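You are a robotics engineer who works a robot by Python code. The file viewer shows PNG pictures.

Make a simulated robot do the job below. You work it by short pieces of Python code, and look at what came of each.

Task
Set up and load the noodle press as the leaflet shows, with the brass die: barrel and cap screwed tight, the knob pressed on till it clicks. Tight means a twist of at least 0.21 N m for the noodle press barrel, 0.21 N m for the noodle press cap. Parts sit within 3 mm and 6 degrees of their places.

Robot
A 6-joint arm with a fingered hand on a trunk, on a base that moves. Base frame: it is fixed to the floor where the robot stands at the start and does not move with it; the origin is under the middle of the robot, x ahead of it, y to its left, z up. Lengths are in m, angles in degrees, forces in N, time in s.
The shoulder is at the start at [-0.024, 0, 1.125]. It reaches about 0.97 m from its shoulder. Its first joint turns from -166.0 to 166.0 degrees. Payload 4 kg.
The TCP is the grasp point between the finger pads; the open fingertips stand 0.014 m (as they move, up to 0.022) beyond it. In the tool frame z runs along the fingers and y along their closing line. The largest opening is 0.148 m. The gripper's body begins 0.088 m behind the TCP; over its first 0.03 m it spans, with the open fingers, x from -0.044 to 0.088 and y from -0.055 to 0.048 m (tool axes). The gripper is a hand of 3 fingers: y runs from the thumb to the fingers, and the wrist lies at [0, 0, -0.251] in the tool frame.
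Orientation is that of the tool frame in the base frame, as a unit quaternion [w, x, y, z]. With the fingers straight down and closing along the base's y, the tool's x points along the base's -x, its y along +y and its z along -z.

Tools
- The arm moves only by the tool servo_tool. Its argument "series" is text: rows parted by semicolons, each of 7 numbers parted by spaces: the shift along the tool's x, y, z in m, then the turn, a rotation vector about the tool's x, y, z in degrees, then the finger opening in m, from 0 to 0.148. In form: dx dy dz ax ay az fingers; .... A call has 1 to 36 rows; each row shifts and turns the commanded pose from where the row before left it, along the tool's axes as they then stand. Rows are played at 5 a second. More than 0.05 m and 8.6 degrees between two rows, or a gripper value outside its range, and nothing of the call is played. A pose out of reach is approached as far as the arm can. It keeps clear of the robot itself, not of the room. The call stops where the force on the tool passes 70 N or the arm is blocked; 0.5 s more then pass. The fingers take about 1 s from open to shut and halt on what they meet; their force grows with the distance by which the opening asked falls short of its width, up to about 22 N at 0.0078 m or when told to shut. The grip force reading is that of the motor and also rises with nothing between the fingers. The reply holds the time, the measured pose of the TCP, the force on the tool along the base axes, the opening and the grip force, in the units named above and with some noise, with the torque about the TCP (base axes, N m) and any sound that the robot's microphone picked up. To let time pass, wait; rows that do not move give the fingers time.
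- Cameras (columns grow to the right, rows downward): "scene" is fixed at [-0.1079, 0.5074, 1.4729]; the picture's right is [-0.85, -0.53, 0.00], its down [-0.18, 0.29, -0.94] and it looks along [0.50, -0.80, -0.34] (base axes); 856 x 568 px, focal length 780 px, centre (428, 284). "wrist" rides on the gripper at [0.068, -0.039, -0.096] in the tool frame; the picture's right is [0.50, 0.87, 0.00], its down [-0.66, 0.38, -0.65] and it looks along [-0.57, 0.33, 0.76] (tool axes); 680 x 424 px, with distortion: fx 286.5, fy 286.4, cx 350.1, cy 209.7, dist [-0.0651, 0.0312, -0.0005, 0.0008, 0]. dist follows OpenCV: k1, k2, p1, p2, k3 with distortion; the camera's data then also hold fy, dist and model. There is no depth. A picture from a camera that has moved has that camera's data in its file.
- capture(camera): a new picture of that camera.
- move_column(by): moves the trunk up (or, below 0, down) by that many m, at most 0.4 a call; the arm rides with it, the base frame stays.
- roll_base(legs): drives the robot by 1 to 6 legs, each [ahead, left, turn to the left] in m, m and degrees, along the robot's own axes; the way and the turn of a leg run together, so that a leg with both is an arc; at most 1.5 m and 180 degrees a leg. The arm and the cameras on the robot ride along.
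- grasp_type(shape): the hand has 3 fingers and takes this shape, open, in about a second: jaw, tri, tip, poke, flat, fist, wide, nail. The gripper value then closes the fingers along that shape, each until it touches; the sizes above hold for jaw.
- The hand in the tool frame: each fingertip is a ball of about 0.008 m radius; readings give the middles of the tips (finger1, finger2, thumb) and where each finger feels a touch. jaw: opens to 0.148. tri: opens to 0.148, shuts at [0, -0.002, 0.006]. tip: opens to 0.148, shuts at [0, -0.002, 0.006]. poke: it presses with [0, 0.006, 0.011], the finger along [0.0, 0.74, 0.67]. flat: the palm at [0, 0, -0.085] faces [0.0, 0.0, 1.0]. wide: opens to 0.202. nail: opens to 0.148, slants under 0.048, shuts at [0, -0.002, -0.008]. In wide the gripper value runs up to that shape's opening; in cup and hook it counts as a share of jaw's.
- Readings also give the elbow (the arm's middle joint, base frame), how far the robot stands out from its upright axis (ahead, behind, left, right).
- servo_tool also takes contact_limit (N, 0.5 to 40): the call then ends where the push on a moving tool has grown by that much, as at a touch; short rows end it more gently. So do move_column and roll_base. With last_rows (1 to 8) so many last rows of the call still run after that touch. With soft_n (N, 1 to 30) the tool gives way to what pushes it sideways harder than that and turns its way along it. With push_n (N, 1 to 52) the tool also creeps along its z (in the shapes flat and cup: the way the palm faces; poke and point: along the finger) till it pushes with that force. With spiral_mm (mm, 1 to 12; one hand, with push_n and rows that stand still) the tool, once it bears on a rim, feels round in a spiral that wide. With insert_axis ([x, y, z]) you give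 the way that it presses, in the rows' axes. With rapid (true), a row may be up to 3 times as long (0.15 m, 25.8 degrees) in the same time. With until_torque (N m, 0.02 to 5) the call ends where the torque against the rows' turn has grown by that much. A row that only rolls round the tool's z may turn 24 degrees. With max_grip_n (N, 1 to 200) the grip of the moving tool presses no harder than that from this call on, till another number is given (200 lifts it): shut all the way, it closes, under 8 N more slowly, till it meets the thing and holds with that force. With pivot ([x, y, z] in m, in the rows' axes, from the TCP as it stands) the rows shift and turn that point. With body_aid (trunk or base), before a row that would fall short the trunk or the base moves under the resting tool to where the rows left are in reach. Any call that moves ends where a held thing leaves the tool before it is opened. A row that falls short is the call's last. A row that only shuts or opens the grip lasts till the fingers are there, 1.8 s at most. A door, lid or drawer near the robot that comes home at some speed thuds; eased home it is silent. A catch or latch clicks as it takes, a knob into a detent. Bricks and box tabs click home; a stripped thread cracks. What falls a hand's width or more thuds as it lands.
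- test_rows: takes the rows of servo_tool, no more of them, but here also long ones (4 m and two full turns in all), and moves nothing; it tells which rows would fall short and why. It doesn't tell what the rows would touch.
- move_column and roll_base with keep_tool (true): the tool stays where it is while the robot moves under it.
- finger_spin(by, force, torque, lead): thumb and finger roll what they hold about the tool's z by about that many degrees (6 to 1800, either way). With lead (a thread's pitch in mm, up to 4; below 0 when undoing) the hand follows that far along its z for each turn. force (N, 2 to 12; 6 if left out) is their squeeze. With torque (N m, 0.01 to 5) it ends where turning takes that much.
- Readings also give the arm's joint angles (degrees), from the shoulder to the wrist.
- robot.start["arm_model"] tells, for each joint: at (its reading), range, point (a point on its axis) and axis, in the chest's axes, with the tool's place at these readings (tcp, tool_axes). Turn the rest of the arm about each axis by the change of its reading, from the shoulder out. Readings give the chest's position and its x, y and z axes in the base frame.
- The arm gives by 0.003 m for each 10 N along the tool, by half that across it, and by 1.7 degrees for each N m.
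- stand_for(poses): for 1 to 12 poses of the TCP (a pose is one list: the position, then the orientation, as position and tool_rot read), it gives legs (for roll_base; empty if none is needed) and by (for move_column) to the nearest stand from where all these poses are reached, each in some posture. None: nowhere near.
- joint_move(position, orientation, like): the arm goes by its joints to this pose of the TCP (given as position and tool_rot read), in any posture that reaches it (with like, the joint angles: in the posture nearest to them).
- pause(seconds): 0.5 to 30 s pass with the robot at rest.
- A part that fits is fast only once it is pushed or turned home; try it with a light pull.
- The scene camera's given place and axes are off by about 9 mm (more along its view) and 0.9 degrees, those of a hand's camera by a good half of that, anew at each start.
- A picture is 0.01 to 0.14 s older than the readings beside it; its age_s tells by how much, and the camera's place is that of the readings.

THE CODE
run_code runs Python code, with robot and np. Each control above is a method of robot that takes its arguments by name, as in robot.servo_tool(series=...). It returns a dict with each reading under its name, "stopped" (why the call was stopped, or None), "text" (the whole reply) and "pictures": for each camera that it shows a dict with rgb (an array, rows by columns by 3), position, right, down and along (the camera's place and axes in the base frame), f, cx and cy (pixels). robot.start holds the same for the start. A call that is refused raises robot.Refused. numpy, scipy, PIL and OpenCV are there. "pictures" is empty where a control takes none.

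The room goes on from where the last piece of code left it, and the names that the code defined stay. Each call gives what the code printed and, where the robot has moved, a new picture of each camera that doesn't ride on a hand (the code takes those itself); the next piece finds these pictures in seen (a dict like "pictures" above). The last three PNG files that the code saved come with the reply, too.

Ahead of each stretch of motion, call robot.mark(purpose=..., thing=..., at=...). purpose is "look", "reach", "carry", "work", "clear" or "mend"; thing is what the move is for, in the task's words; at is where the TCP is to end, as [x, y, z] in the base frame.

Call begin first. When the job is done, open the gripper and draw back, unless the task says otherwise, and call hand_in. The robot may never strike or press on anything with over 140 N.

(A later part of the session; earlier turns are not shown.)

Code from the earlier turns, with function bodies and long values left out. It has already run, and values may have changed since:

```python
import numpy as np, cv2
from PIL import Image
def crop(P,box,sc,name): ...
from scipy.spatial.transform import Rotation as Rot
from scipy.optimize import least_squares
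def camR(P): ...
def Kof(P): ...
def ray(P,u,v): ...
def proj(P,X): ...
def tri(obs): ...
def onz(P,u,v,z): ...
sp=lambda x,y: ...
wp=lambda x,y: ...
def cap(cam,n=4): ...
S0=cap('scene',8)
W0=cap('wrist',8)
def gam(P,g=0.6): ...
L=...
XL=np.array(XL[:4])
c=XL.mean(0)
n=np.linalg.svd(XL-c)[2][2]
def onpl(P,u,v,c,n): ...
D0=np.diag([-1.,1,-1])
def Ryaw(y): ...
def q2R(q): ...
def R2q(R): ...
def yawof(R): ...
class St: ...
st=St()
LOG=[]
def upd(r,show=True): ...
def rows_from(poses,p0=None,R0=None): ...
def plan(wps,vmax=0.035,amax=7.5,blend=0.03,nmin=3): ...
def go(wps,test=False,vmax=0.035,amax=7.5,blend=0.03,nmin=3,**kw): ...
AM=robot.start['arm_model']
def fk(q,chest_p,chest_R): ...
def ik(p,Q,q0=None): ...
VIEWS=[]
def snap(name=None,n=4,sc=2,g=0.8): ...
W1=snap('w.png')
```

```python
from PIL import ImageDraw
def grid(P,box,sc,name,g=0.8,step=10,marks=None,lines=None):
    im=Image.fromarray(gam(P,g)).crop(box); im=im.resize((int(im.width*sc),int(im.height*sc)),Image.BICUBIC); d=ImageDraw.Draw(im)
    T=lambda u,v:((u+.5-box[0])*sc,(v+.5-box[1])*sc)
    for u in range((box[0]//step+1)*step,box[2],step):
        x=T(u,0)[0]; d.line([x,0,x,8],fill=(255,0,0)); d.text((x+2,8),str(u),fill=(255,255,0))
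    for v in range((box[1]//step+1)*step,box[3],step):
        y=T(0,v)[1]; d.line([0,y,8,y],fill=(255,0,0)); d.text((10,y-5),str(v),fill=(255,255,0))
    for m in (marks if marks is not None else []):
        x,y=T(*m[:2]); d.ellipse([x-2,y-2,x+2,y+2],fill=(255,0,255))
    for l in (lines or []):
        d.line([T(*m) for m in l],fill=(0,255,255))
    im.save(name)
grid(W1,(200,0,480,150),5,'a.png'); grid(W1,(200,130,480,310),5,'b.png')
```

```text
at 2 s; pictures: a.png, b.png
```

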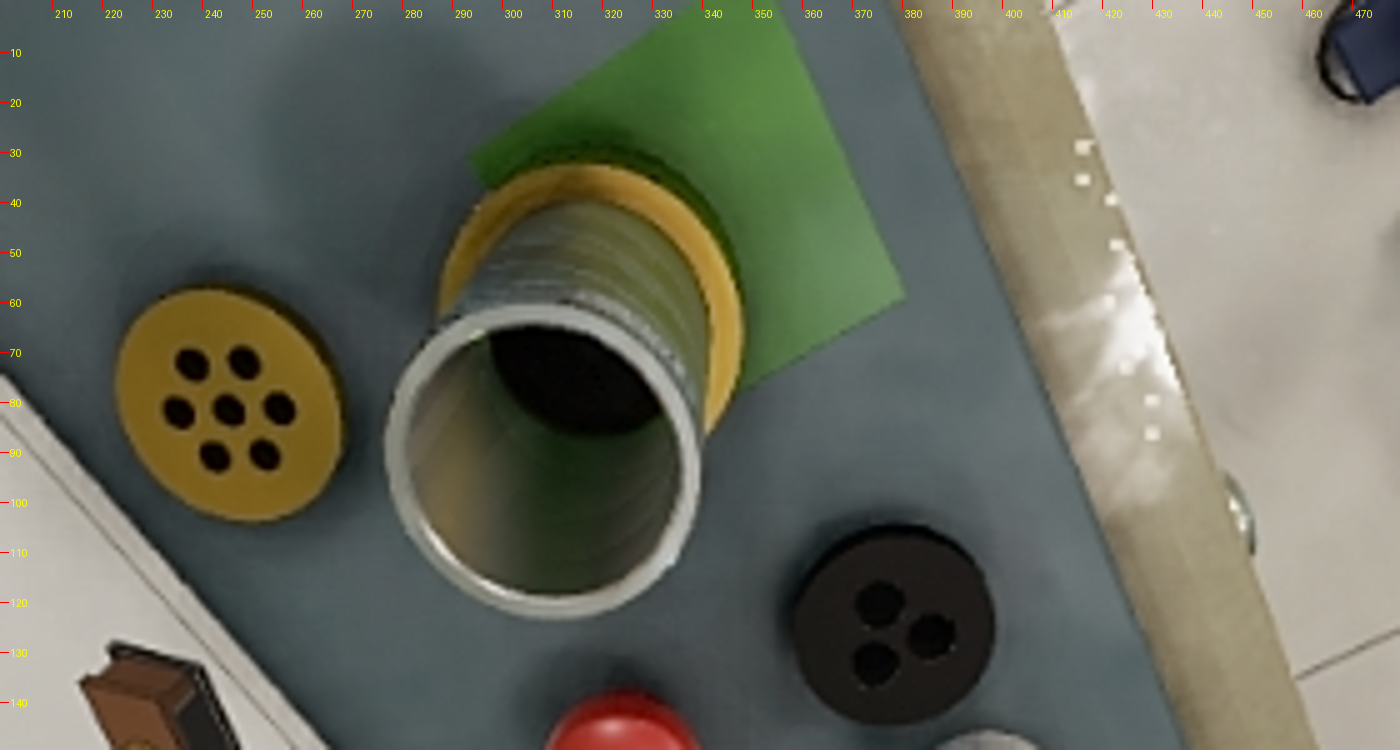

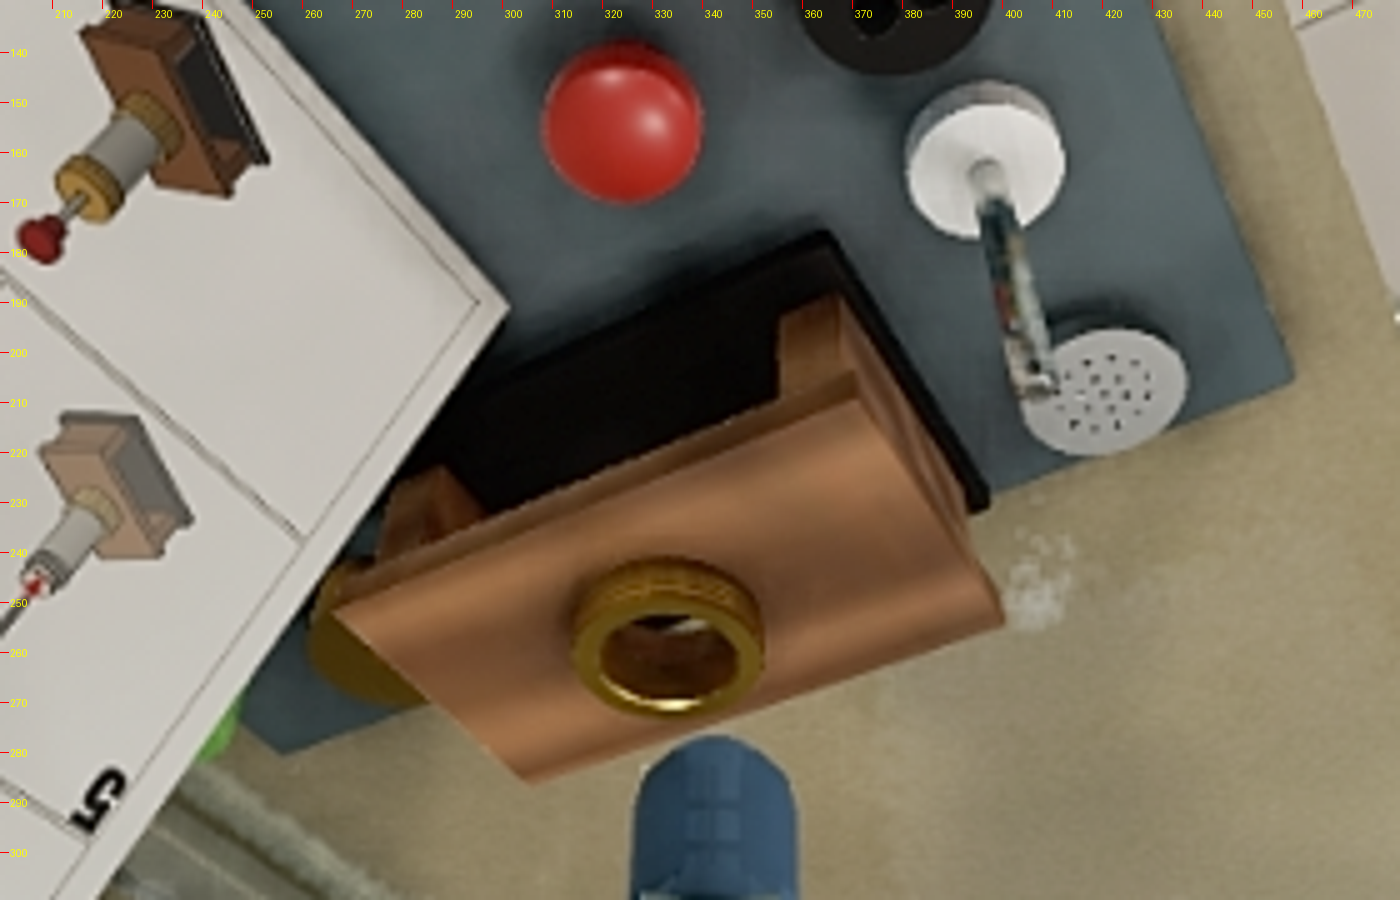

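```python
MR=np.array([[0.5,0.8660254,0],[-0.6547,0.378,-0.6546],[-0.5669,0.3273,0.756]]); u_,_,v_=np.linalg.svd(MR); MR=u_@v_
MP=np.array([0.068,-0.0393,-0.096])
def tcp_of(P):
    R=camR(P).T@MR; u_,_,v_=np.linalg.svd(R); R=u_@v_
    return P['position']-R@MP,R
for P in (W0,W1): p,R=tcp_of(P); print(p,yawof(R),np.degrees(R[:2,2]),P['tp'])
def C(b0,b1,sc): return lambda x,y:(b0+x/sc-.5,b1+y/sc-.5)
a1=C(200,0,5);b1=C(200,130,5);c0=C(130,60,5);sa=C(230,330,7);sb=C(400,310,7)
CAM={'S':S0,'W0':W0,'W1':W1}
OBS={'W1':dict(die=a1(229,410),gB=a1(906,296),black=a1(895,633),lc=b1(511,308),fc=b1(479,302),gp=b1(304,541),ak=b1(41,239),mc=b1(1295,378),mf=b1(283,755),steel=b1(1104,393),c1=b1(1005,623),c2=b1(527,784),c3=b1(334,609),c4=b1(858,397),neck=b1(668,660),pist=b1(986,171),stem=b1(1033,383)),
'W0':dict(gB=c0(512,238),gA=c0(293,57),black=c0(619.3,475.3),lc=c0(497,768),fc=c0(463,772),gp=c0(331,978),ak=c0(73,800),mc=c0(1150,689),mf=c0(530,1147),steel=c0(966,742),c1=c0(905,945),c2=c0(629,1139),c3=c0(407,1028),neck=c0(638,1017),pist=c0(770,590),stem=c0(711,774)),
'S':dict(die=sb(571,412),gA=sb(1088,660),gB=sb(873,778),black=sb(533,766),ak=sb(150,133),mf=sa(15,418),mc=(398,500),steel=sa(1150,918),c1=sa(900,580),c2=sa(402,308),c3=sa(783,152),c4=sa(1297,412),neck=sa(836,283),pist=sb(309,875),stem=sb(296,463))}
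def corr(P,x):
    Q=dict(P); R=camR(P); Q['position']=P['position']+R.T@x[:3]; R2=Rot.from_rotvec(x[3:6]).as_matrix()@R
    Q['right'],Q['down'],Q['along']=R2; return Q
cal={'w':np.zeros(6),'s':np.zeros(6)}
def cw(P): return corr(P,cal['w'])
def cs_(P): return corr(P,cal['s'])
def BA(extra=None,show=True):
    names=sorted({k for o in OBS.values() for k in o if sum(k in o2 for o2 in OBS.values())>1})
    X0=np.array([tri([(CAM[c],*OBS[c][k]) for c in OBS if k in OBS[c]])[0] for k in names])
    wn=[c for c in OBS if c!='S']
    def f(x,det=False):
        X=x[12+6*len(wn):].reshape(-1,3); res=[x[:3]/0.003,x[3:6]/np.radians(0.35),x[6:9]/0.006,x[9:12]/np.radians(0.6)]; D={}
        for c,o in OBS.items():
            if c=='S': P=corr(CAM[c],x[6:12])
            else:
                e=x[12+6*wn.index(c):][:6]; P=corr(corr(CAM[c],x[:6]),e); res+= [e[:3]/0.0003,e[3:]/np.radians(0.04)]
            ks=[k for k in o if k in names]; e=proj(P,X[[names.index(k) for k in ks]])-np.array([o[k] for k in ks]); res.append(e.ravel()/0.4); D[c]=dict(zip(ks,e.round(1).tolist()))
        if extra: res.append(extra(x,dict(zip(names,X))))
        return D if det else np.concatenate(res)
    s=least_squares(f,np.r_[np.zeros(12+6*len(wn)),X0.ravel()],loss='soft_l1',f_scale=2,x_scale=1e-3)
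    cal['w']=s.x[:6];cal['s']=s.x[6:12]; cov=np.linalg.inv(s.jac.T@s.jac); sd=np.sqrt(np.diag(cov))
    X=dict(zip(names,s.x[12+6*len(wn):].reshape(-1,3)))
    print('wrist',s.x[:3]*1000,np.degrees(s.x[3:6]),'sd',sd[:3]*1000,np.degrees(sd[3:6]));print('scene',s.x[6:9]*1000,np.degrees(s.x[9:12]))
    if show:
        for c,d in f(s.x,True).items(): print(c,{k:v for k,v in d.items() if max(map(abs,v))>0.6})
        for i,k in enumerate(names): print(k,X[k],(sd[12+6*len(wn)+3*i:][:3]*1000).round(1))
    return X
X=BA()
```

```text
[ 0.1718 -0.2996  1.2084] -0.0048724369995151295 [-0.0347 -0.0674] [ 0.1729 -0.2992  1.2102]
[ 0.3484 -0.4318  1.1485] 14.754394139947552 [-0.0167 -0.0047] [ 0.3499 -0.4334  1.1481]
wrist [ 3.4313  0.062  -1.0837] [-0.2807 -0.1306  0.3532] sd [3.1232 2.8115 2.8836] [0.2885 0.2036 0.2322]
scene [1.5639 1.3076 7.2663] [-0.2318  0.7548 -1.6661]
W1 {'c3': [-0.5, 0.7]}
W0 {'ak': [-1.0, 0.3], 'mc': [-0.1, 0.8], 'neck': [-0.2, 0.9]}
S {}
ak [ 0.5352 -0.4716  0.9748] [2.9 3.  3.9]
black [ 0.3712 -0.3551  0.9125] [2.8 3.  3.6]
c1 [ 0.4637 -0.2067  0.9705] [2.5 2.6 3.7]
c2 [ 0.6283 -0.2528  0.9691] [2.6 2.7 4.1]
c3 [ 0.6009 -0.3482  0.9705] [2.8 2.8 4. ]
c4 [ 0.4368 -0.3009  0.9697] [2.6 2.8 3.5]
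die [ 0.441  -0.5009  0.9134] [3.  3.2 4. ]
fc [ 0.5209 -0.3667  0.9132] [3.  3.  4.3]
gA [ 0.3012 -0.4745  0.8982] [3.1 3.5 3.7]
gB [ 0.3204 -0.4079  0.8979] [3.  3.2 3.6]
gp [ 0.5636 -0.3776  0.9868] [3.1 2.9 4.1]
lc [ 0.5206 -0.3562  0.9059] [3.  3.  4.4]
mc [ 0.3721 -0.1594  0.8963] [2.6 2.8 3.7]
mf [ 0.7747 -0.2752  0.8966] [3.1 2.9 4.9]
neck [ 0.5315 -0.2772  0.9857] [2.5 2.7 3.8]
pist [ 0.3893 -0.2973  0.9119] [2.7 2.9 3.6]
steel [ 0.4134 -0.2107  0.9117] [2.6 2.8 3.7]
stem [ 0.3899 -0.2976  1.0017] [2.6 2.7 3.3]
at 2 s; pictures: none, as the robot has not moved
```

```python
Q=cw(W1)
e1=onz(Q,*a1(0,372),0.906); e2=onz(Q,*b1(511,308),0.906); print(e1,e2)
d=(e2-e1)/np.linalg.norm(e2-e1); nrm=np.array([d[1],-d[0],0]); print('leaflet dir',np.degrees(np.arctan2(nrm[1],nrm[0])),'dist',(e1-X['die'])@nrm)
def circ(P,uv,z):
    p=np.array([onz(P,u,v,z)[:2] for u,v in uv]); A=np.c_[2*p,np.ones(len(p))]; s=np.linalg.lstsq(A,(p**2).sum(1),rcond=None)[0]; r=np.sqrt(s[2]+s[0]**2+s[1]**2)
    return s[:2],r,np.abs(np.linalg.norm(p-s[:2],axis=1)-r).max()
print('die',circ(Q,[a1(115,380),a1(205,287),a1(343,425),a1(250,521),a1(160,478),a1(300,330)],0.9125))
print('barrel',tri([(Q,*a1(543,460)),(cs_(S0),*sb(767,155))]))
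for z in (1.0,1.005,1.01,1.015): print(z,circ(Q,[a1(385,452),a1(535,305),a1(702,465),a1(555,619)],z),circ(Q,[a1(405,452),a1(535,325),a1(682,465),a1(555,596)],z))
robot.mark(purpose='reach',thing='brass die',at=[0.441,-0.501,0.92])
def sync():
    P=robot.capture(camera='wrist')['pictures']['wrist']; st.p,st.R=tcp_of(P)
sync()
r=go([((0.441,-0.501,1.06),22,0.068)])
def snap(name=None,n=4,sc=2,g=0.8):
    P=cap('wrist',n); st.p,st.R=tcp_of(P); P['tp']=st.p.copy(); P['tR']=st.R.copy(); P['tips']=np.array(st.r['fingertips']); VIEWS.append(P)
    print('tcp',st.p,'yaw %.2f'%yawof(st.R),np.degrees(st.R[:2,2]))
    if name: crop(gam(P,g),(0,0,680,424),sc,name)
    return P
W2=snap('w.png'); S2=cap('scene',4)
crop(gam(S2),(400,180,580,420),5,'s.png')
```

```text
[ 0.4738 -0.5431  0.906 ] [ 0.5209 -0.3559  0.906 ]
leaflet dir -14.102632746109279 dist 0.04216063093664937
die (array([ 0.4411, -0.5006]), np.float64(0.025221868925180427), np.float64(0.00026870687764413495))
barrel (array([ 0.3683, -0.4553,  1.0096]), [0.0002, 0.0002])
1.0 (array([ 0.3727, -0.4527]), np.float64(0.026500469493605384), np.float64(0.00026672920762200666)) (array([ 0.3722, -0.4532]), np.float64(0.022969261960881213), np.float64(0.00039157224942536553))
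1.005 (array([ 0.371 , -0.4534]), np.float64(0.025960437850908676), np.float64(0.0002612937487445205)) (array([ 0.3705, -0.4538]), np.float64(0.022501189941579913), np.float64(0.0003835927151301932))
1.01 (array([ 0.3693, -0.454 ]), np.float64(0.025420406208209824), np.float64(0.00025585828986549736)) (array([ 0.3688, -0.4545]), np.float64(0.0220331179222739), np.float64(0.00037561318083160003))
1.015 (array([ 0.3676, -0.4547]), np.float64(0.024880374565513706), np.float64(0.00025042283098891324)) (array([ 0.3672, -0.4551]), np.float64(0.021565045902976386), np.float64(0.000367633646540879))
time: 4.1 | position: [0.4419, -0.4983, 1.064] | contact_force: [0.0, -0.4, -0.4] | torque: [0.0, 0.03, 0.02] | width: 0.066 | gripper_force: 0.1 | fingertips: [[0.0336, 0.0187, 0.0051], [-0.0332, 0.0193, 0.0051], [0.0, -0.0421, 0.0058]] | joint angles: [48.7, 52.2, 0.0, 36.0, 5.7, 86.7, -160.8] | joints allow a turn about the tool's z of: [330.0, -10.0] | robot x, y, heading: [0.0008, 0.0043, 0.1] | chest position: [-0.0543, -0.0008, 1.1299]
   yaw 22.01 tilt [-0.0687 -0.2467] stopped: None
tcp [ 0.4417 -0.4986  1.0627] yaw 22.00 [ 0.0074 -0.0788]
at 4 s; pictures: scene, w.png, s.png
```

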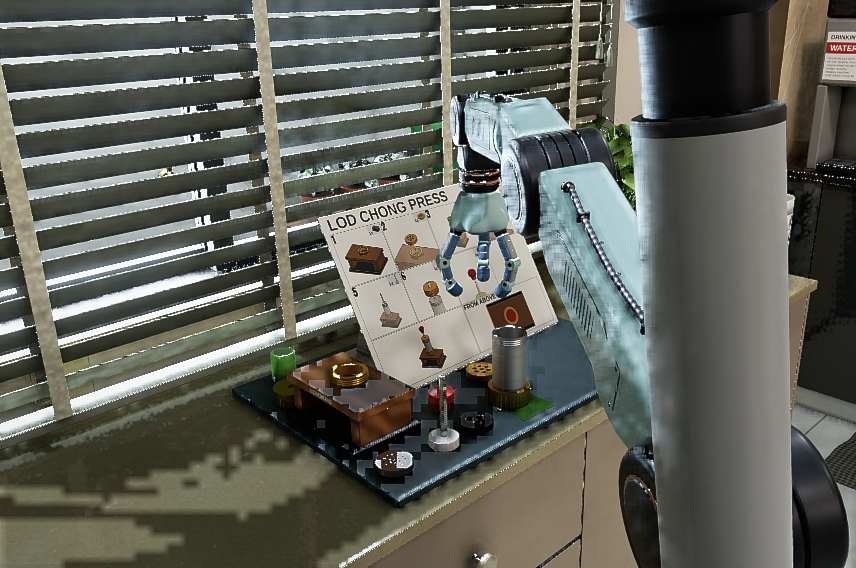

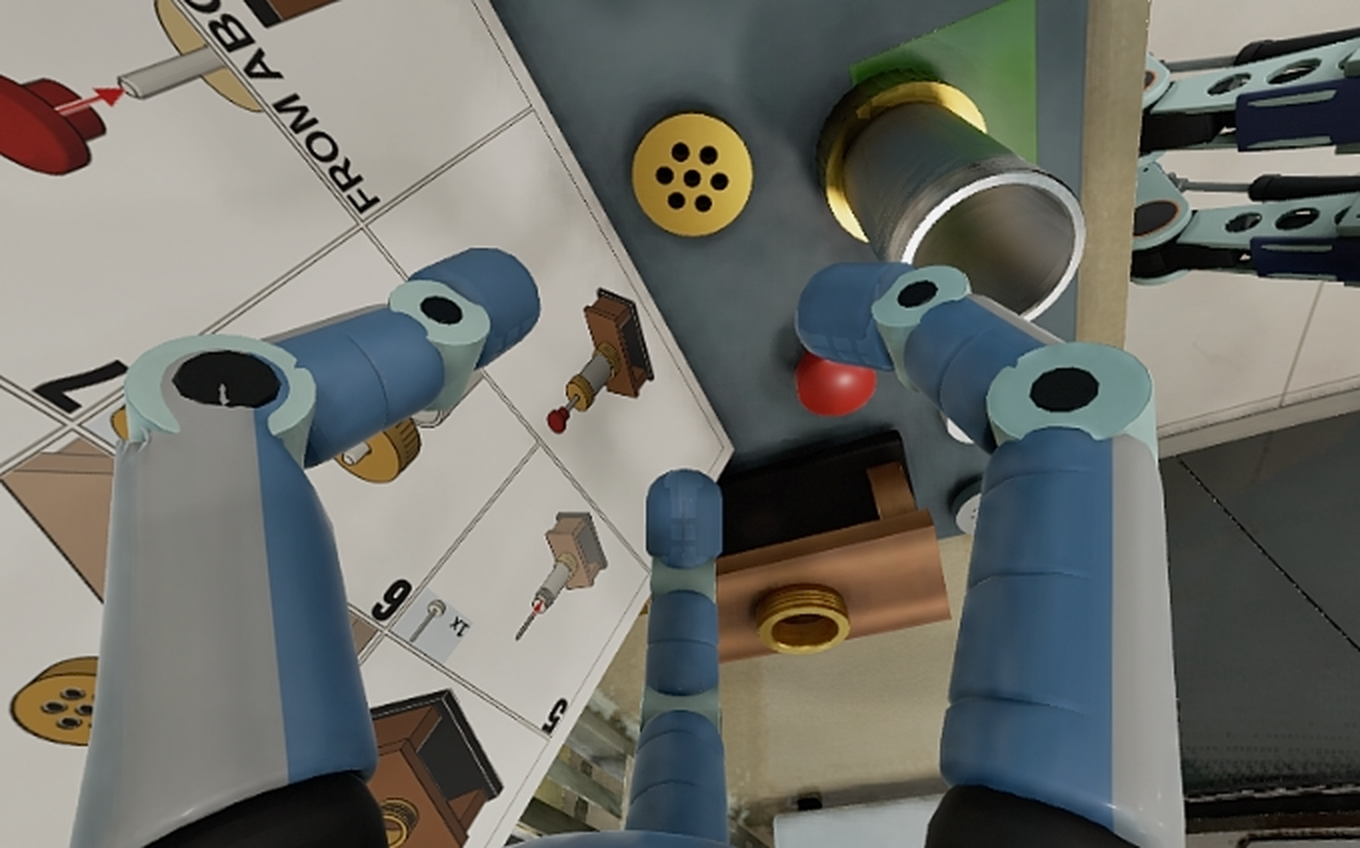

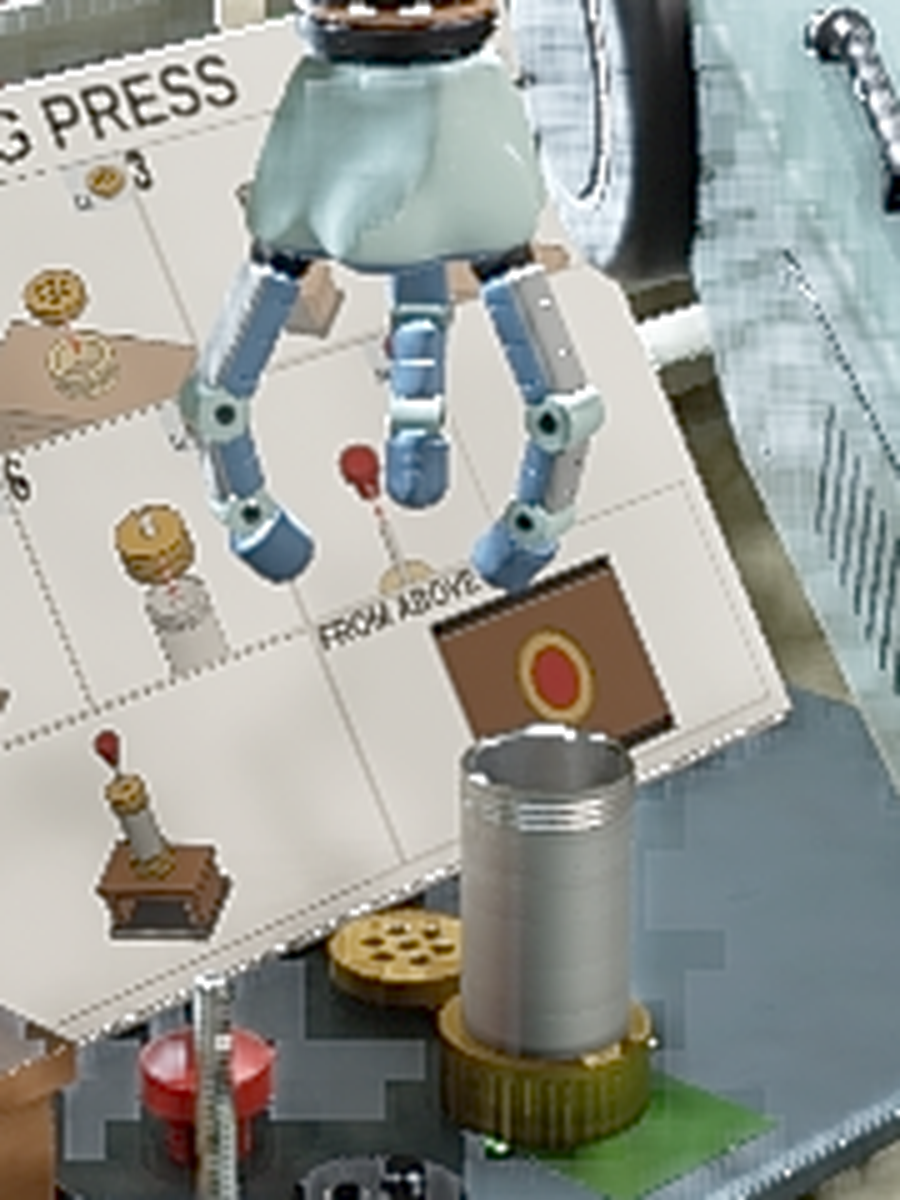

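```python
grid(W2,(240,0,560,170),4.5,'a.png'); grid(W2,(240,160,500,340),5,'b.png')
def dark(P,u,v,r=7,thr=None):
    g=P['rgb'].astype(float).mean(2); u0,v0=int(round(u)),int(round(v)); sub=g[max(v0-r,0):v0+r+1,max(u0-r,0):u0+r+1]
    big=cv2.resize(sub,None,fx=8,fy=8,interpolation=cv2.INTER_LINEAR); c=g[v0,u0]
    t=thr if thr else c+0.45*(np.percentile(sub,80)-c)
    n,lab=cv2.connectedComponents((big<t).astype(np.uint8)); l=lab[(v0-max(v0-r,0))*8+4,(u0-max(u0-r,0))*8+4]
    yy,xx=np.nonzero(lab==l); return ((xx.mean()+.5)/8-.5+max(u0-r,0),(yy.mean()+.5)/8-.5+max(v0-r,0))
print([dark(W2,*p,r=r,thr=70) for p,r in [((532,195),25),((458,146),14),((105,188),38),((220,155),14)]])
print([dark(W0,*p,r=r,thr=70) for p,r in [((569,193),25),((548,115),18),((90,185),42),((125,113),18)]])
print(dark(W2,346,89,6),dark(W1,245.3,81.5,5))
```

```text
[(np.float64(531.6501895476215), np.float64(194.49557193934476)), (np.float64(458.15705027494107), np.float64(146.52952670856246)), (np.float64(116.99856937898228), np.float64(192.98367128174914)), (np.float64(220.37329578071183), np.float64(154.63756637485648))]
[(np.float64(568.3792388393791), np.float64(193.64721925860843)), (np.float64(547.9746434404714), np.float64(115.48260587411772)), (np.float64(99.92004256947143), np.float64(189.1996529464633)), (np.float64(124.46143082273666), np.float64(112.85324964677753))]
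(np.float64(345.54994643813603), np.float64(88.79402115693627)) (np.float64(245.3041866028708), np.float64(81.59928229665071))
at 4 s; pictures: a.png, b.png
```

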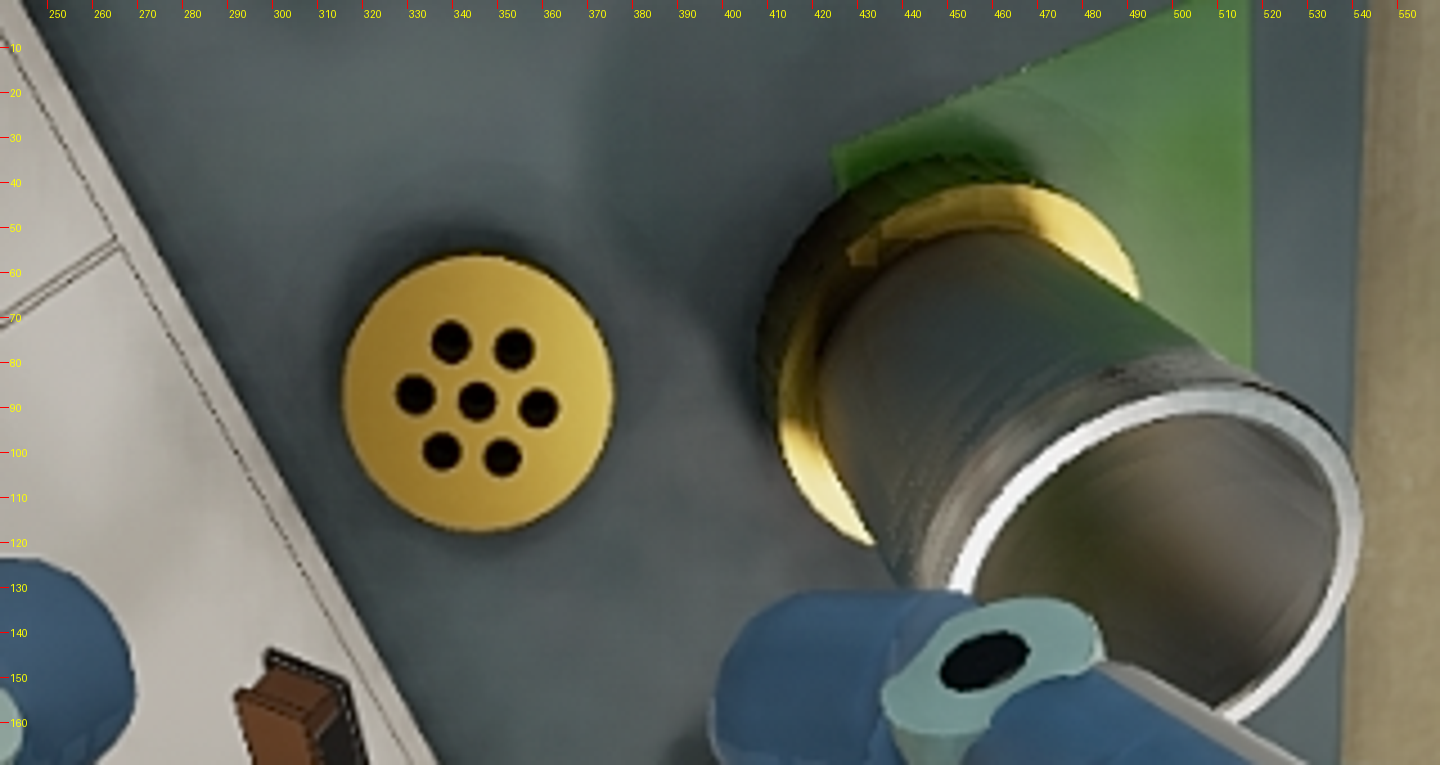

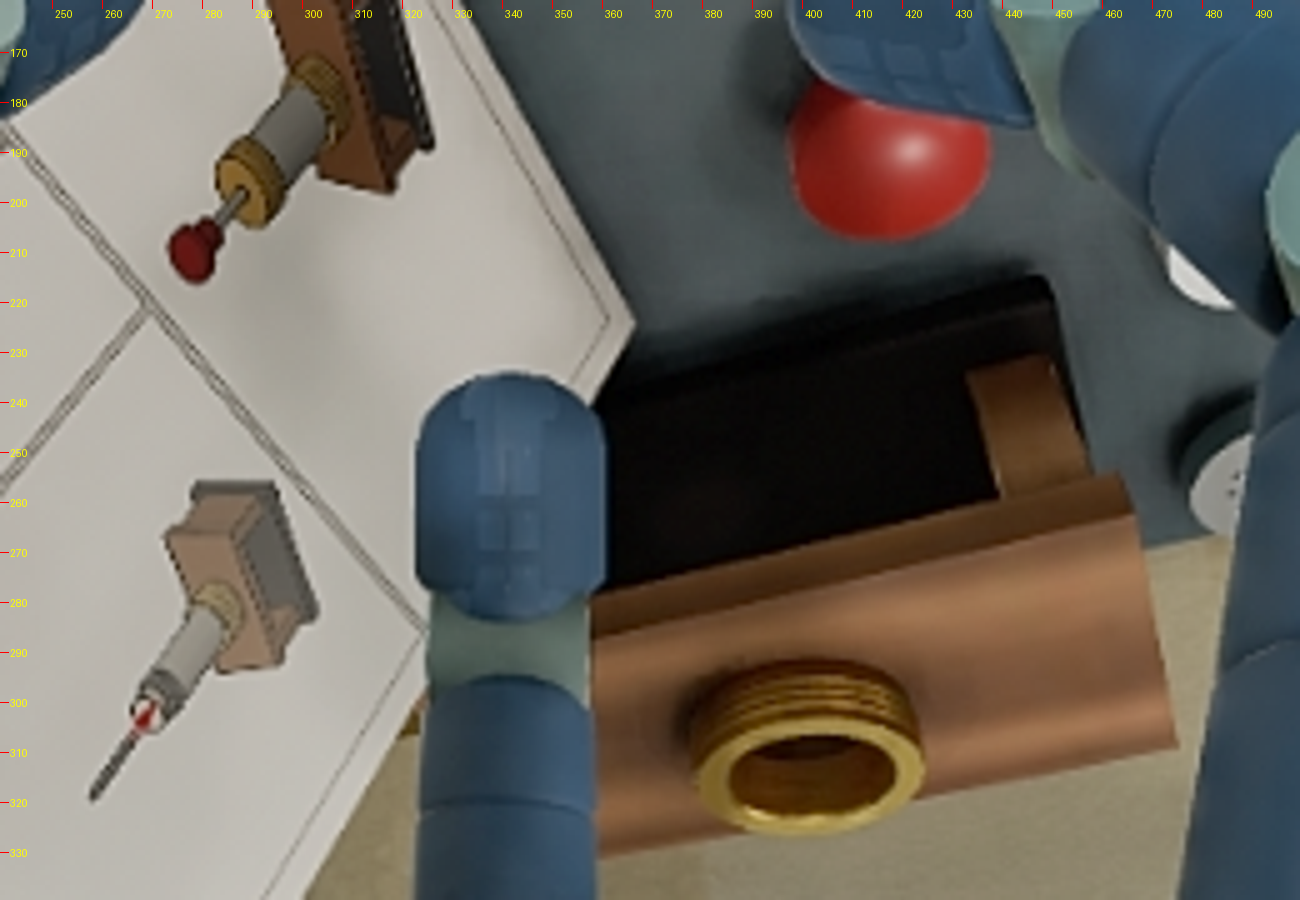

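```python
a2=C(240,0,4.5);b2=C(240,160,5);s2=C(400,180,5)
CAM['W2']=W2
OBS['W2']=dict(die=(345.55,88.8),gD=a2(830,148),lc=b2(637,323),fc=b2(610,318),gp=b2(423,630),ak=b2(192,253),c1=b2(1178,748),c4=b2(1135,514),neck=b2(812,773),gq=a2(119,241))
OBS['W1'].update(gD=a1(466,158),gq=(366/2-.5,131/2-.5)); OBS['S'].update(gq=sb(566,297))
def fpt(az,r,z,w): a=np.radians(az); return np.array([r*np.cos(a)-w*np.sin(a),r*np.sin(a)+w*np.cos(a),z])
def nomcam(): return dict(W0,position=MP.copy(),right=MR[0],down=MR[1],along=MR[2])
def BA2():
    names=sorted({k for o in OBS.values() for k in o if sum(k in o2 for o2 in OBS.values())>1})
    X0=np.array([tri([(CAM[c],*OBS[c][k]) for c in OBS if k in OBS[c]])[0] for k in names])
    wn=[c for c in OBS if c!='S']; nw=12+6*len(wn)
    F0=np.array([.057,-.04,.052,-.01, .057,-.04,.055,-.01, .06,-.04,.075,-.012, .009,.008])
    def f(x,det=False):
        F=x[nw:nw+14]; X=x[nw+14:].reshape(-1,3); res=[x[:3]/0.003,x[3:6]/np.radians(0.35),x[6:9]/0.006,x[9:12]/np.radians(0.7)]; D={}
        for c,o in OBS.items():
            if c=='S': P=corr(CAM[c],x[6:12])
            else:
                e=x[12+6*wn.index(c):][:6]; P=corr(corr(CAM[c],x[:6]),e); res+= [e[:3]/0.0007,e[3:]/np.radians(0.07)]
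            ks=[k for k in o if k in names]; e=proj(P,X[[names.index(k) for k in ks]])-np.array([o[k] for k in ks]); res.append(e.ravel()/0.4); D[c]=dict(zip(ks,e.round(1).tolist()))
        T=corr(nomcam(),x[:6]); wk,wd=F[12:]
        e=proj(T,[fpt(30,*F[0:2],-wk),fpt(30,*F[2:4],-wd),fpt(-90,*F[4:6],wk),fpt(-90,*F[6:8],wd),fpt(30,*F[8:10],-wk),fpt(30,*F[10:12],-wd),fpt(-90,*F[8:10],wk),fpt(-90,*F[10:12],wd)])-np.array([(531.65,194.5),(458.2,146.5),(112.5,188.5),(220.4,154.6),(568.4,193.6),(548,115.5),(98.5,188.5),(124.5,112.9)])
        res.append(e.ravel()/1.2); D['fw']=dict(enumerate(e.round(1).tolist()))
        Sx=corr(S0,x[6:12]); tw=lambda p:W2['tp']+W2['tR']@p
        e=proj(Sx,[tw(fpt(30,*F[0:2],wk)),tw(fpt(30,*F[2:4],wd)),tw(fpt(150,*F[0:2],-wk)),tw(fpt(150,*F[2:4],-wd))])-np.array([s2(547,423),s2(524,522),s2(226,413),s2(251,514)])
        res.append(e.ravel()/0.6); D['fs']=dict(enumerate(e.round(1).tolist()))
        L1=[np.linalg.norm(F[i:i+2]-F[i+2:i+4]) for i in (0,4,8)]; L2=[np.linalg.norm(F[i+2:i+4]-t) for i,t in zip((0,4,8),[(0.0385,0.0051),(0.0421,0.0058),(0.0818,0.006)])]
        res.append(np.r_[np.diff(L1),np.diff(L2)]/0.0005)
        e=proj(T,[fpt(150,0.0385,0.0051,0),fpt(150,0.0818,0.006,0)])[:,0]-np.array([341.7,342.5]); res.append(e/0.7); D['f2']={0:e.round(1).tolist()}
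        return D if det else np.concatenate(res)
    s=least_squares(f,np.r_[np.zeros(nw),F0,X0.ravel()],loss='soft_l1',f_scale=2,x_scale=1e-3)
    cal['w']=s.x[:6];cal['s']=s.x[6:12]; sd=np.sqrt(np.diag(np.linalg.inv(s.jac.T@s.jac)))
    X=dict(zip(names,s.x[nw+14:].reshape(-1,3)))
    print('wrist',s.x[:3]*1000,np.degrees(s.x[3:6]),'sd',sd[:3]*1000,np.degrees(sd[3:6]));print('scene',s.x[6:9]*1000,np.degrees(s.x[9:12])); print('F',s.x[nw:nw+14]); print(s.x[12:nw].reshape(-1,6)[:,:3]*1000)
    for c,d in f(s.x,True).items(): print(c,{k:v for k,v in d.items() if max(map(abs,v))>0.7})
    for i,k in enumerate(names): print(k,X[k],(sd[nw+14+3*i:][:3]*1000).round(1))
    return X
X=BA2()
```

```text
wrist [ 4.1523 -0.0671  0.5734] [-0.3667 -0.1048  0.3823] sd [0.375  1.5027 1.8329] [0.2261 0.1513 0.1204]
scene [-0.9953  4.3719  6.8285] [-0.3351  0.6585 -1.5336]
F [ 0.0602 -0.0415  0.0517 -0.008   0.0644 -0.0429  0.0493 -0.0117  0.0665 -0.0448  0.0785 -0.0124  0.0082  0.007 ]
[[ 0.011  -0.0484 -0.1074]
 [ 0.0292  0.431  -0.4332]
 [ 0.0505 -0.3685  0.5564]]
W1 {'c3': [-0.5, 0.8]}
W0 {'ak': [-1.1, 0.4], 'mc': [-0.1, 0.8], 'neck': [-0.2, 0.8]}
S {}
W2 {}
fw {4: [-1.2, -0.9], 5: [1.0, 0.0], 6: [-1.1, 1.1], 7: [0.9, 0.1]}
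fs {}
f2 {}
ak [ 0.5351 -0.4709  0.9741] [0.9 0.9 2.5]
black [ 0.3711 -0.3546  0.9116] [1.  1.  2.5]
c1 [ 0.464  -0.2061  0.9691] [1.  1.1 2.6]
c2 [ 0.6283 -0.2522  0.9675] [1.3 1.1 2.9]
c3 [ 0.6009 -0.3476  0.9693] [1.3 1.  2.8]
c4 [ 0.4369 -0.3003  0.9687] [0.8 0.9 2.5]
die [ 0.4407 -0.5     0.9131] [0.8 1.1 2.6]
fc [ 0.522  -0.3661  0.9103] [1.1 1.1 2.8]
gA [ 0.3009 -0.4737  0.8979] [1.2 1.4 2.6]
gB [ 0.3203 -0.4073  0.8972] [1.  1.1 2.5]
gD [ 0.3676 -0.4933  0.898 ] [0.9 1.1 2.8]
gp [ 0.5639 -0.3769  0.9855] [1.2 1.  2.6]
gq [ 0.4738 -0.5594  0.9112] [0.9 1.2 2.8]
lc [ 0.5213 -0.3556  0.9036] [1.2 1.2 2.8]
mc [ 0.3722 -0.1589  0.8948] [1.3 1.3 2.7]
mf [ 0.7745 -0.2749  0.8951] [2.  1.4 3.4]
neck [ 0.5313 -0.2766  0.9843] [0.9 0.9 2.6]
pist [ 0.3893 -0.2968  0.9108] [1.  1.  2.5]
steel [ 0.4135 -0.2102  0.9104] [1.1 1.2 2.6]
stem [ 0.39   -0.2969  1.0005] [0.8 0.8 2.4]
at 4 s; pictures: none, as the robot has not moved
```

```python
GC=np.array([0,-0.0022,0])
def tcp_for(xy,z,yaw,gc=None):
    o=Ryaw(yaw)@(GC if gc is None else gc); return np.array([xy[0]-o[0],xy[1]-o[1],z])
P=plan([(tcp_for(X['die'],1.035,29),29,0.068),(tcp_for(X['die'],0.932,29),29,0.068)],vmax=0.025,amax=5,blend=0.01)
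print(robot.test_rows(series=rows_from(P))['text'])
r=go([(tcp_for(X['die'],1.035,29),29,0.068),(tcp_for(X['die'],0.932,29),29,0.068)],vmax=0.025,amax=5,blend=0.01)
print('aim',tcp_for(X['die'],0.932,29))
W3=snap('w.png'); S3=cap('scene',4)
crop(gam(S3),(420,270,560,420),7,'s.png')
```

```text
every row is in reach
fingertips at the last pose, as now bent (base frame): [[0.402, -0.498, 0.925], [0.46, -0.466, 0.925], [0.461, -0.535, 0.924]]
time: 5.9 | position: [0.4411, -0.4983, 0.9306] | contact_force: [-0.5, 0.7, -0.2] | torque: [-0.02, -0.02, -0.01] | width: 0.0678 | gripper_force: 0.0 | fingertips: [[0.0355, 0.0214, 0.006], [-0.0364, 0.0209, 0.0062], [0.0, -0.0421, 0.0058]] | joint angles: [47.7, 56.3, 0.0, 49.8, 6.0, 68.9, -168.8] | joints allow a turn about the tool's z of: [340.0, 0.0] | robot x, y, heading: [0.0008, 0.0043, 0.1] | chest position: [-0.0542, -0.0008, 1.1299]
   yaw 29.18 tilt [-0.1397  0.082 ] stopped: None
aim [ 0.4396 -0.4981  0.932 ]
tcp [ 0.4415 -0.4991  0.9291] yaw 29.24 [-0.0411 -0.0324]
at 6 s; pictures: scene, w.png, s.png
```

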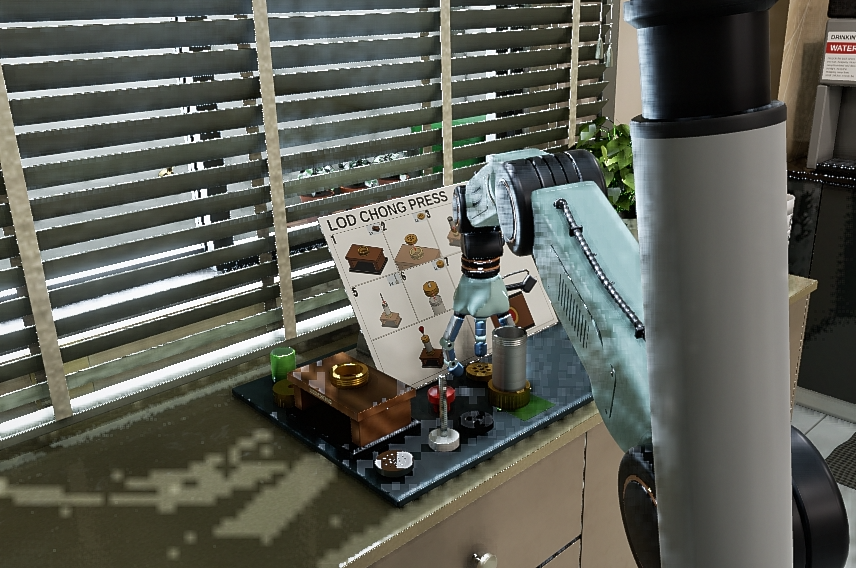

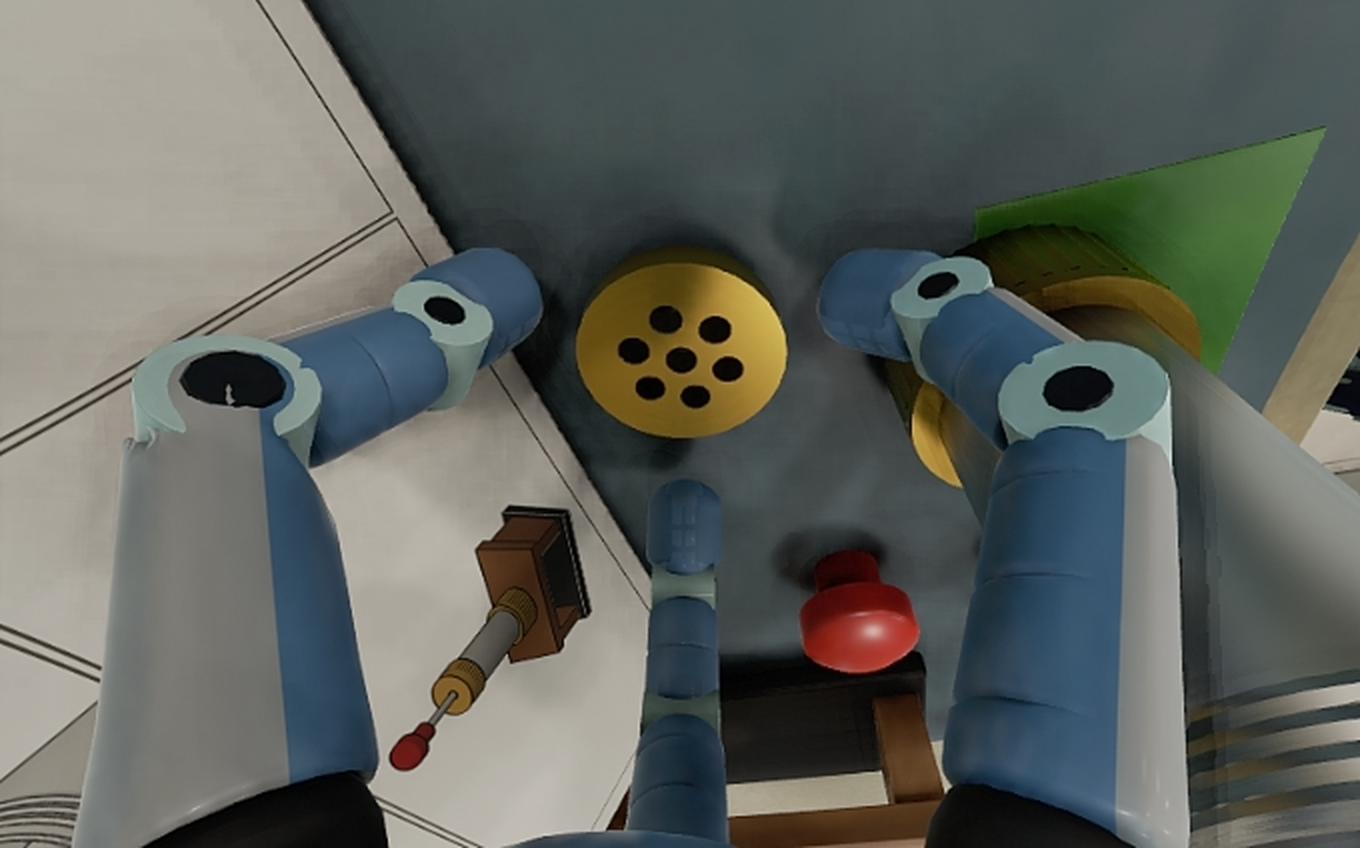

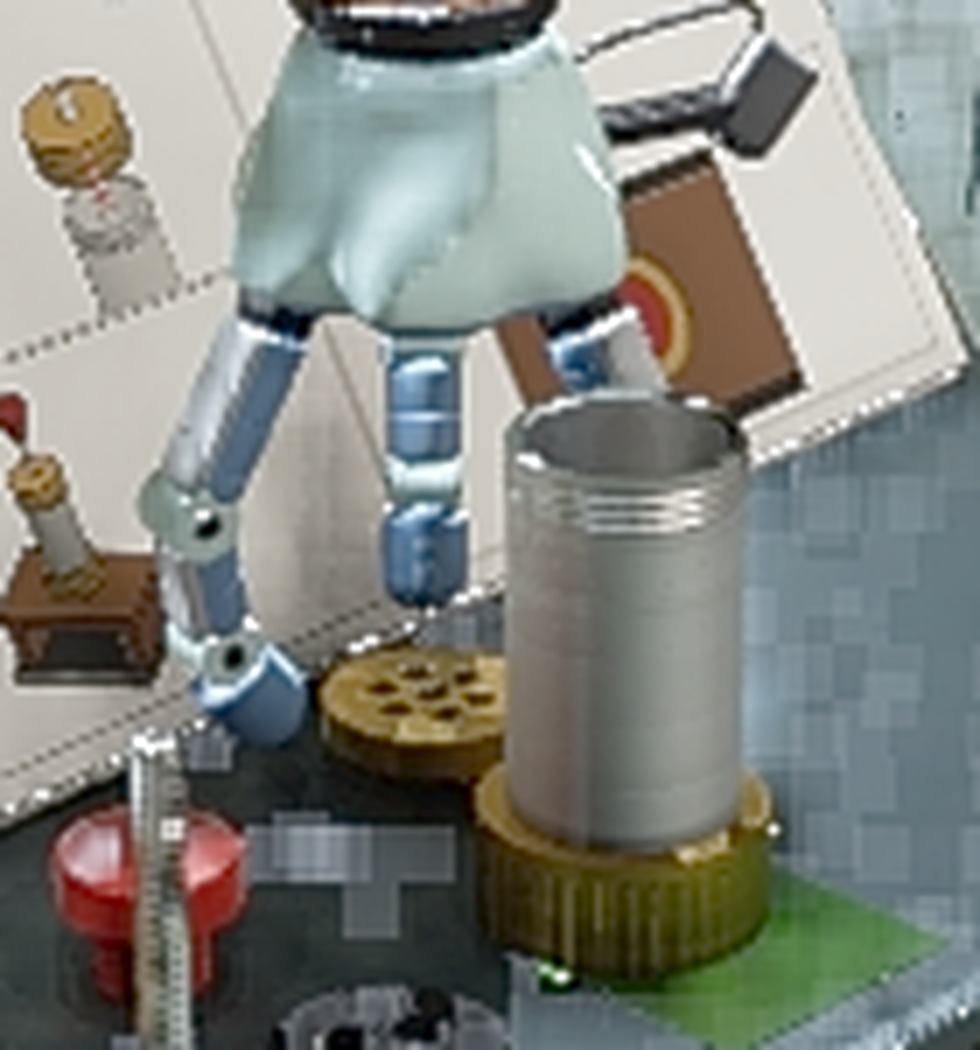

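```python
CAM['W3']=W3
OBS['W3']=dict(die=dark(W3,340.5,179.5,11),gD=(975/2-.5,209/2-.5),gA=(1327/2-.5,126/2-.5),gq=(395/2-.5,214.5/2-.5),ak=(408/2-.5,751/2-.5))
X=BA2()
def ring(c,r,z,n=60): t=np.linspace(0,2*np.pi,n); return np.c_[c[0]+r*np.cos(t),c[1]+r*np.sin(t),np.full(n,z)]
Q=cw(W3); d=X['die']
print('die by W3',onz(Q,*OBS['W3']['die'],d[2]))
tips=[W3['tp']+W3['tR']@t for t in W3['tips']]
def ball(P,c,r):
    v=c-P['position']; v/=np.linalg.norm(v); a=np.cross(v,[0.3,0.2,1]);a/=np.linalg.norm(a);b=np.cross(v,a);t=np.linspace(0,2*np.pi,40)[:,None]
    return proj(P,c+r*(a*np.cos(t)+b*np.sin(t)))
dd=onz(Q,*OBS['W3']['die'],d[2])
grid(W3,(220,100,470,300),5.5,'a.png',lines=[proj(Q,ring(dd,0.0252,d[2])),proj(Q,ring(dd,0.0252,d[2]-0.008))]+[ball(Q,t,0.008) for t in tips])
Q=cs_(S3); grid(S3,(430,330,510,400),14,'b.png',lines=[proj(Q,ring(d,0.0252,d[2])),proj(Q,ring(d,0.0252,d[2]-0.008))]+[ball(Q,t,0.008) for t in tips])
```

```text
wrist [ 4.2119 -0.1376  0.6154] [-0.3928 -0.0781  0.4016] sd [0.3238 1.4498 1.7624] [0.1751 0.1264 0.1131]
scene [-0.8808  3.6658  6.0771] [-0.289   0.6658 -1.5602]
F [ 0.0603 -0.0413  0.0517 -0.0077  0.0645 -0.0427  0.0493 -0.0115  0.0665 -0.0446  0.0785 -0.0123  0.0082  0.007 ]
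[[-0.0695 -0.0569  0.0049]
 [ 0.0919  0.474  -0.523 ]
 [-0.1609 -0.4543  0.6794]
 [ 0.2168  0.0936 -0.1801]]
W1 {'c3': [-0.5, 0.8], 'gq': [0.8, -0.7]}
W0 {'ak': [-1.2, 0.5], 'mc': [-0.2, 0.9], 'neck': [-0.2, 0.8]}
S {}
W2 {}
W3 {}
fw {4: [-1.2, -0.8], 5: [1.1, 0.1], 6: [-1.1, 1.1], 7: [0.9, 0.1]}
fs {}
f2 {}
ak [ 0.5354 -0.4713  0.9741] [0.7 0.7 2.3]
black [ 0.3713 -0.3547  0.9112] [0.8 0.8 2.3]
c1 [ 0.4644 -0.2061  0.9687] [0.9 0.9 2.4]
c2 [ 0.6288 -0.2523  0.9671] [1.2 0.9 2.5]
c3 [ 0.6013 -0.3478  0.9689] [1.2 0.9 2.5]
c4 [ 0.4371 -0.3004  0.9682] [0.7 0.8 2.3]
die [ 0.441  -0.5003  0.9125] [0.6 0.8 2.3]
fc [ 0.5223 -0.3663  0.9099] [1.  0.9 2.5]
gA [ 0.3011 -0.4743  0.897 ] [0.8 0.9 2.2]
gB [ 0.3204 -0.4075  0.8967] [0.8 0.9 2.3]
gD [ 0.3679 -0.4934  0.897 ] [0.7 0.8 2.4]
gp [ 0.5642 -0.3771  0.9852] [1.  0.8 2.4]
gq [ 0.474  -0.5596  0.91  ] [0.8 0.8 2.5]
lc [ 0.5216 -0.3558  0.9032] [1.  1.  2.5]
mc [ 0.3724 -0.159   0.8943] [1.1 1.1 2.4]
mf [ 0.7753 -0.275   0.8945] [1.7 1.2 2.9]
neck [ 0.5317 -0.2767  0.9839] [0.8 0.8 2.4]
pist [ 0.3895 -0.2969  0.9103] [0.9 0.9 2.3]
steel [ 0.4138 -0.2103  0.9099] [1.  1.  2.4]
stem [ 0.3902 -0.297   1.0001] [0.7 0.7 2.3]
die by W3 [ 0.4413 -0.5004  0.9125]
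at 6 s; pictures: a.png, b.png
```

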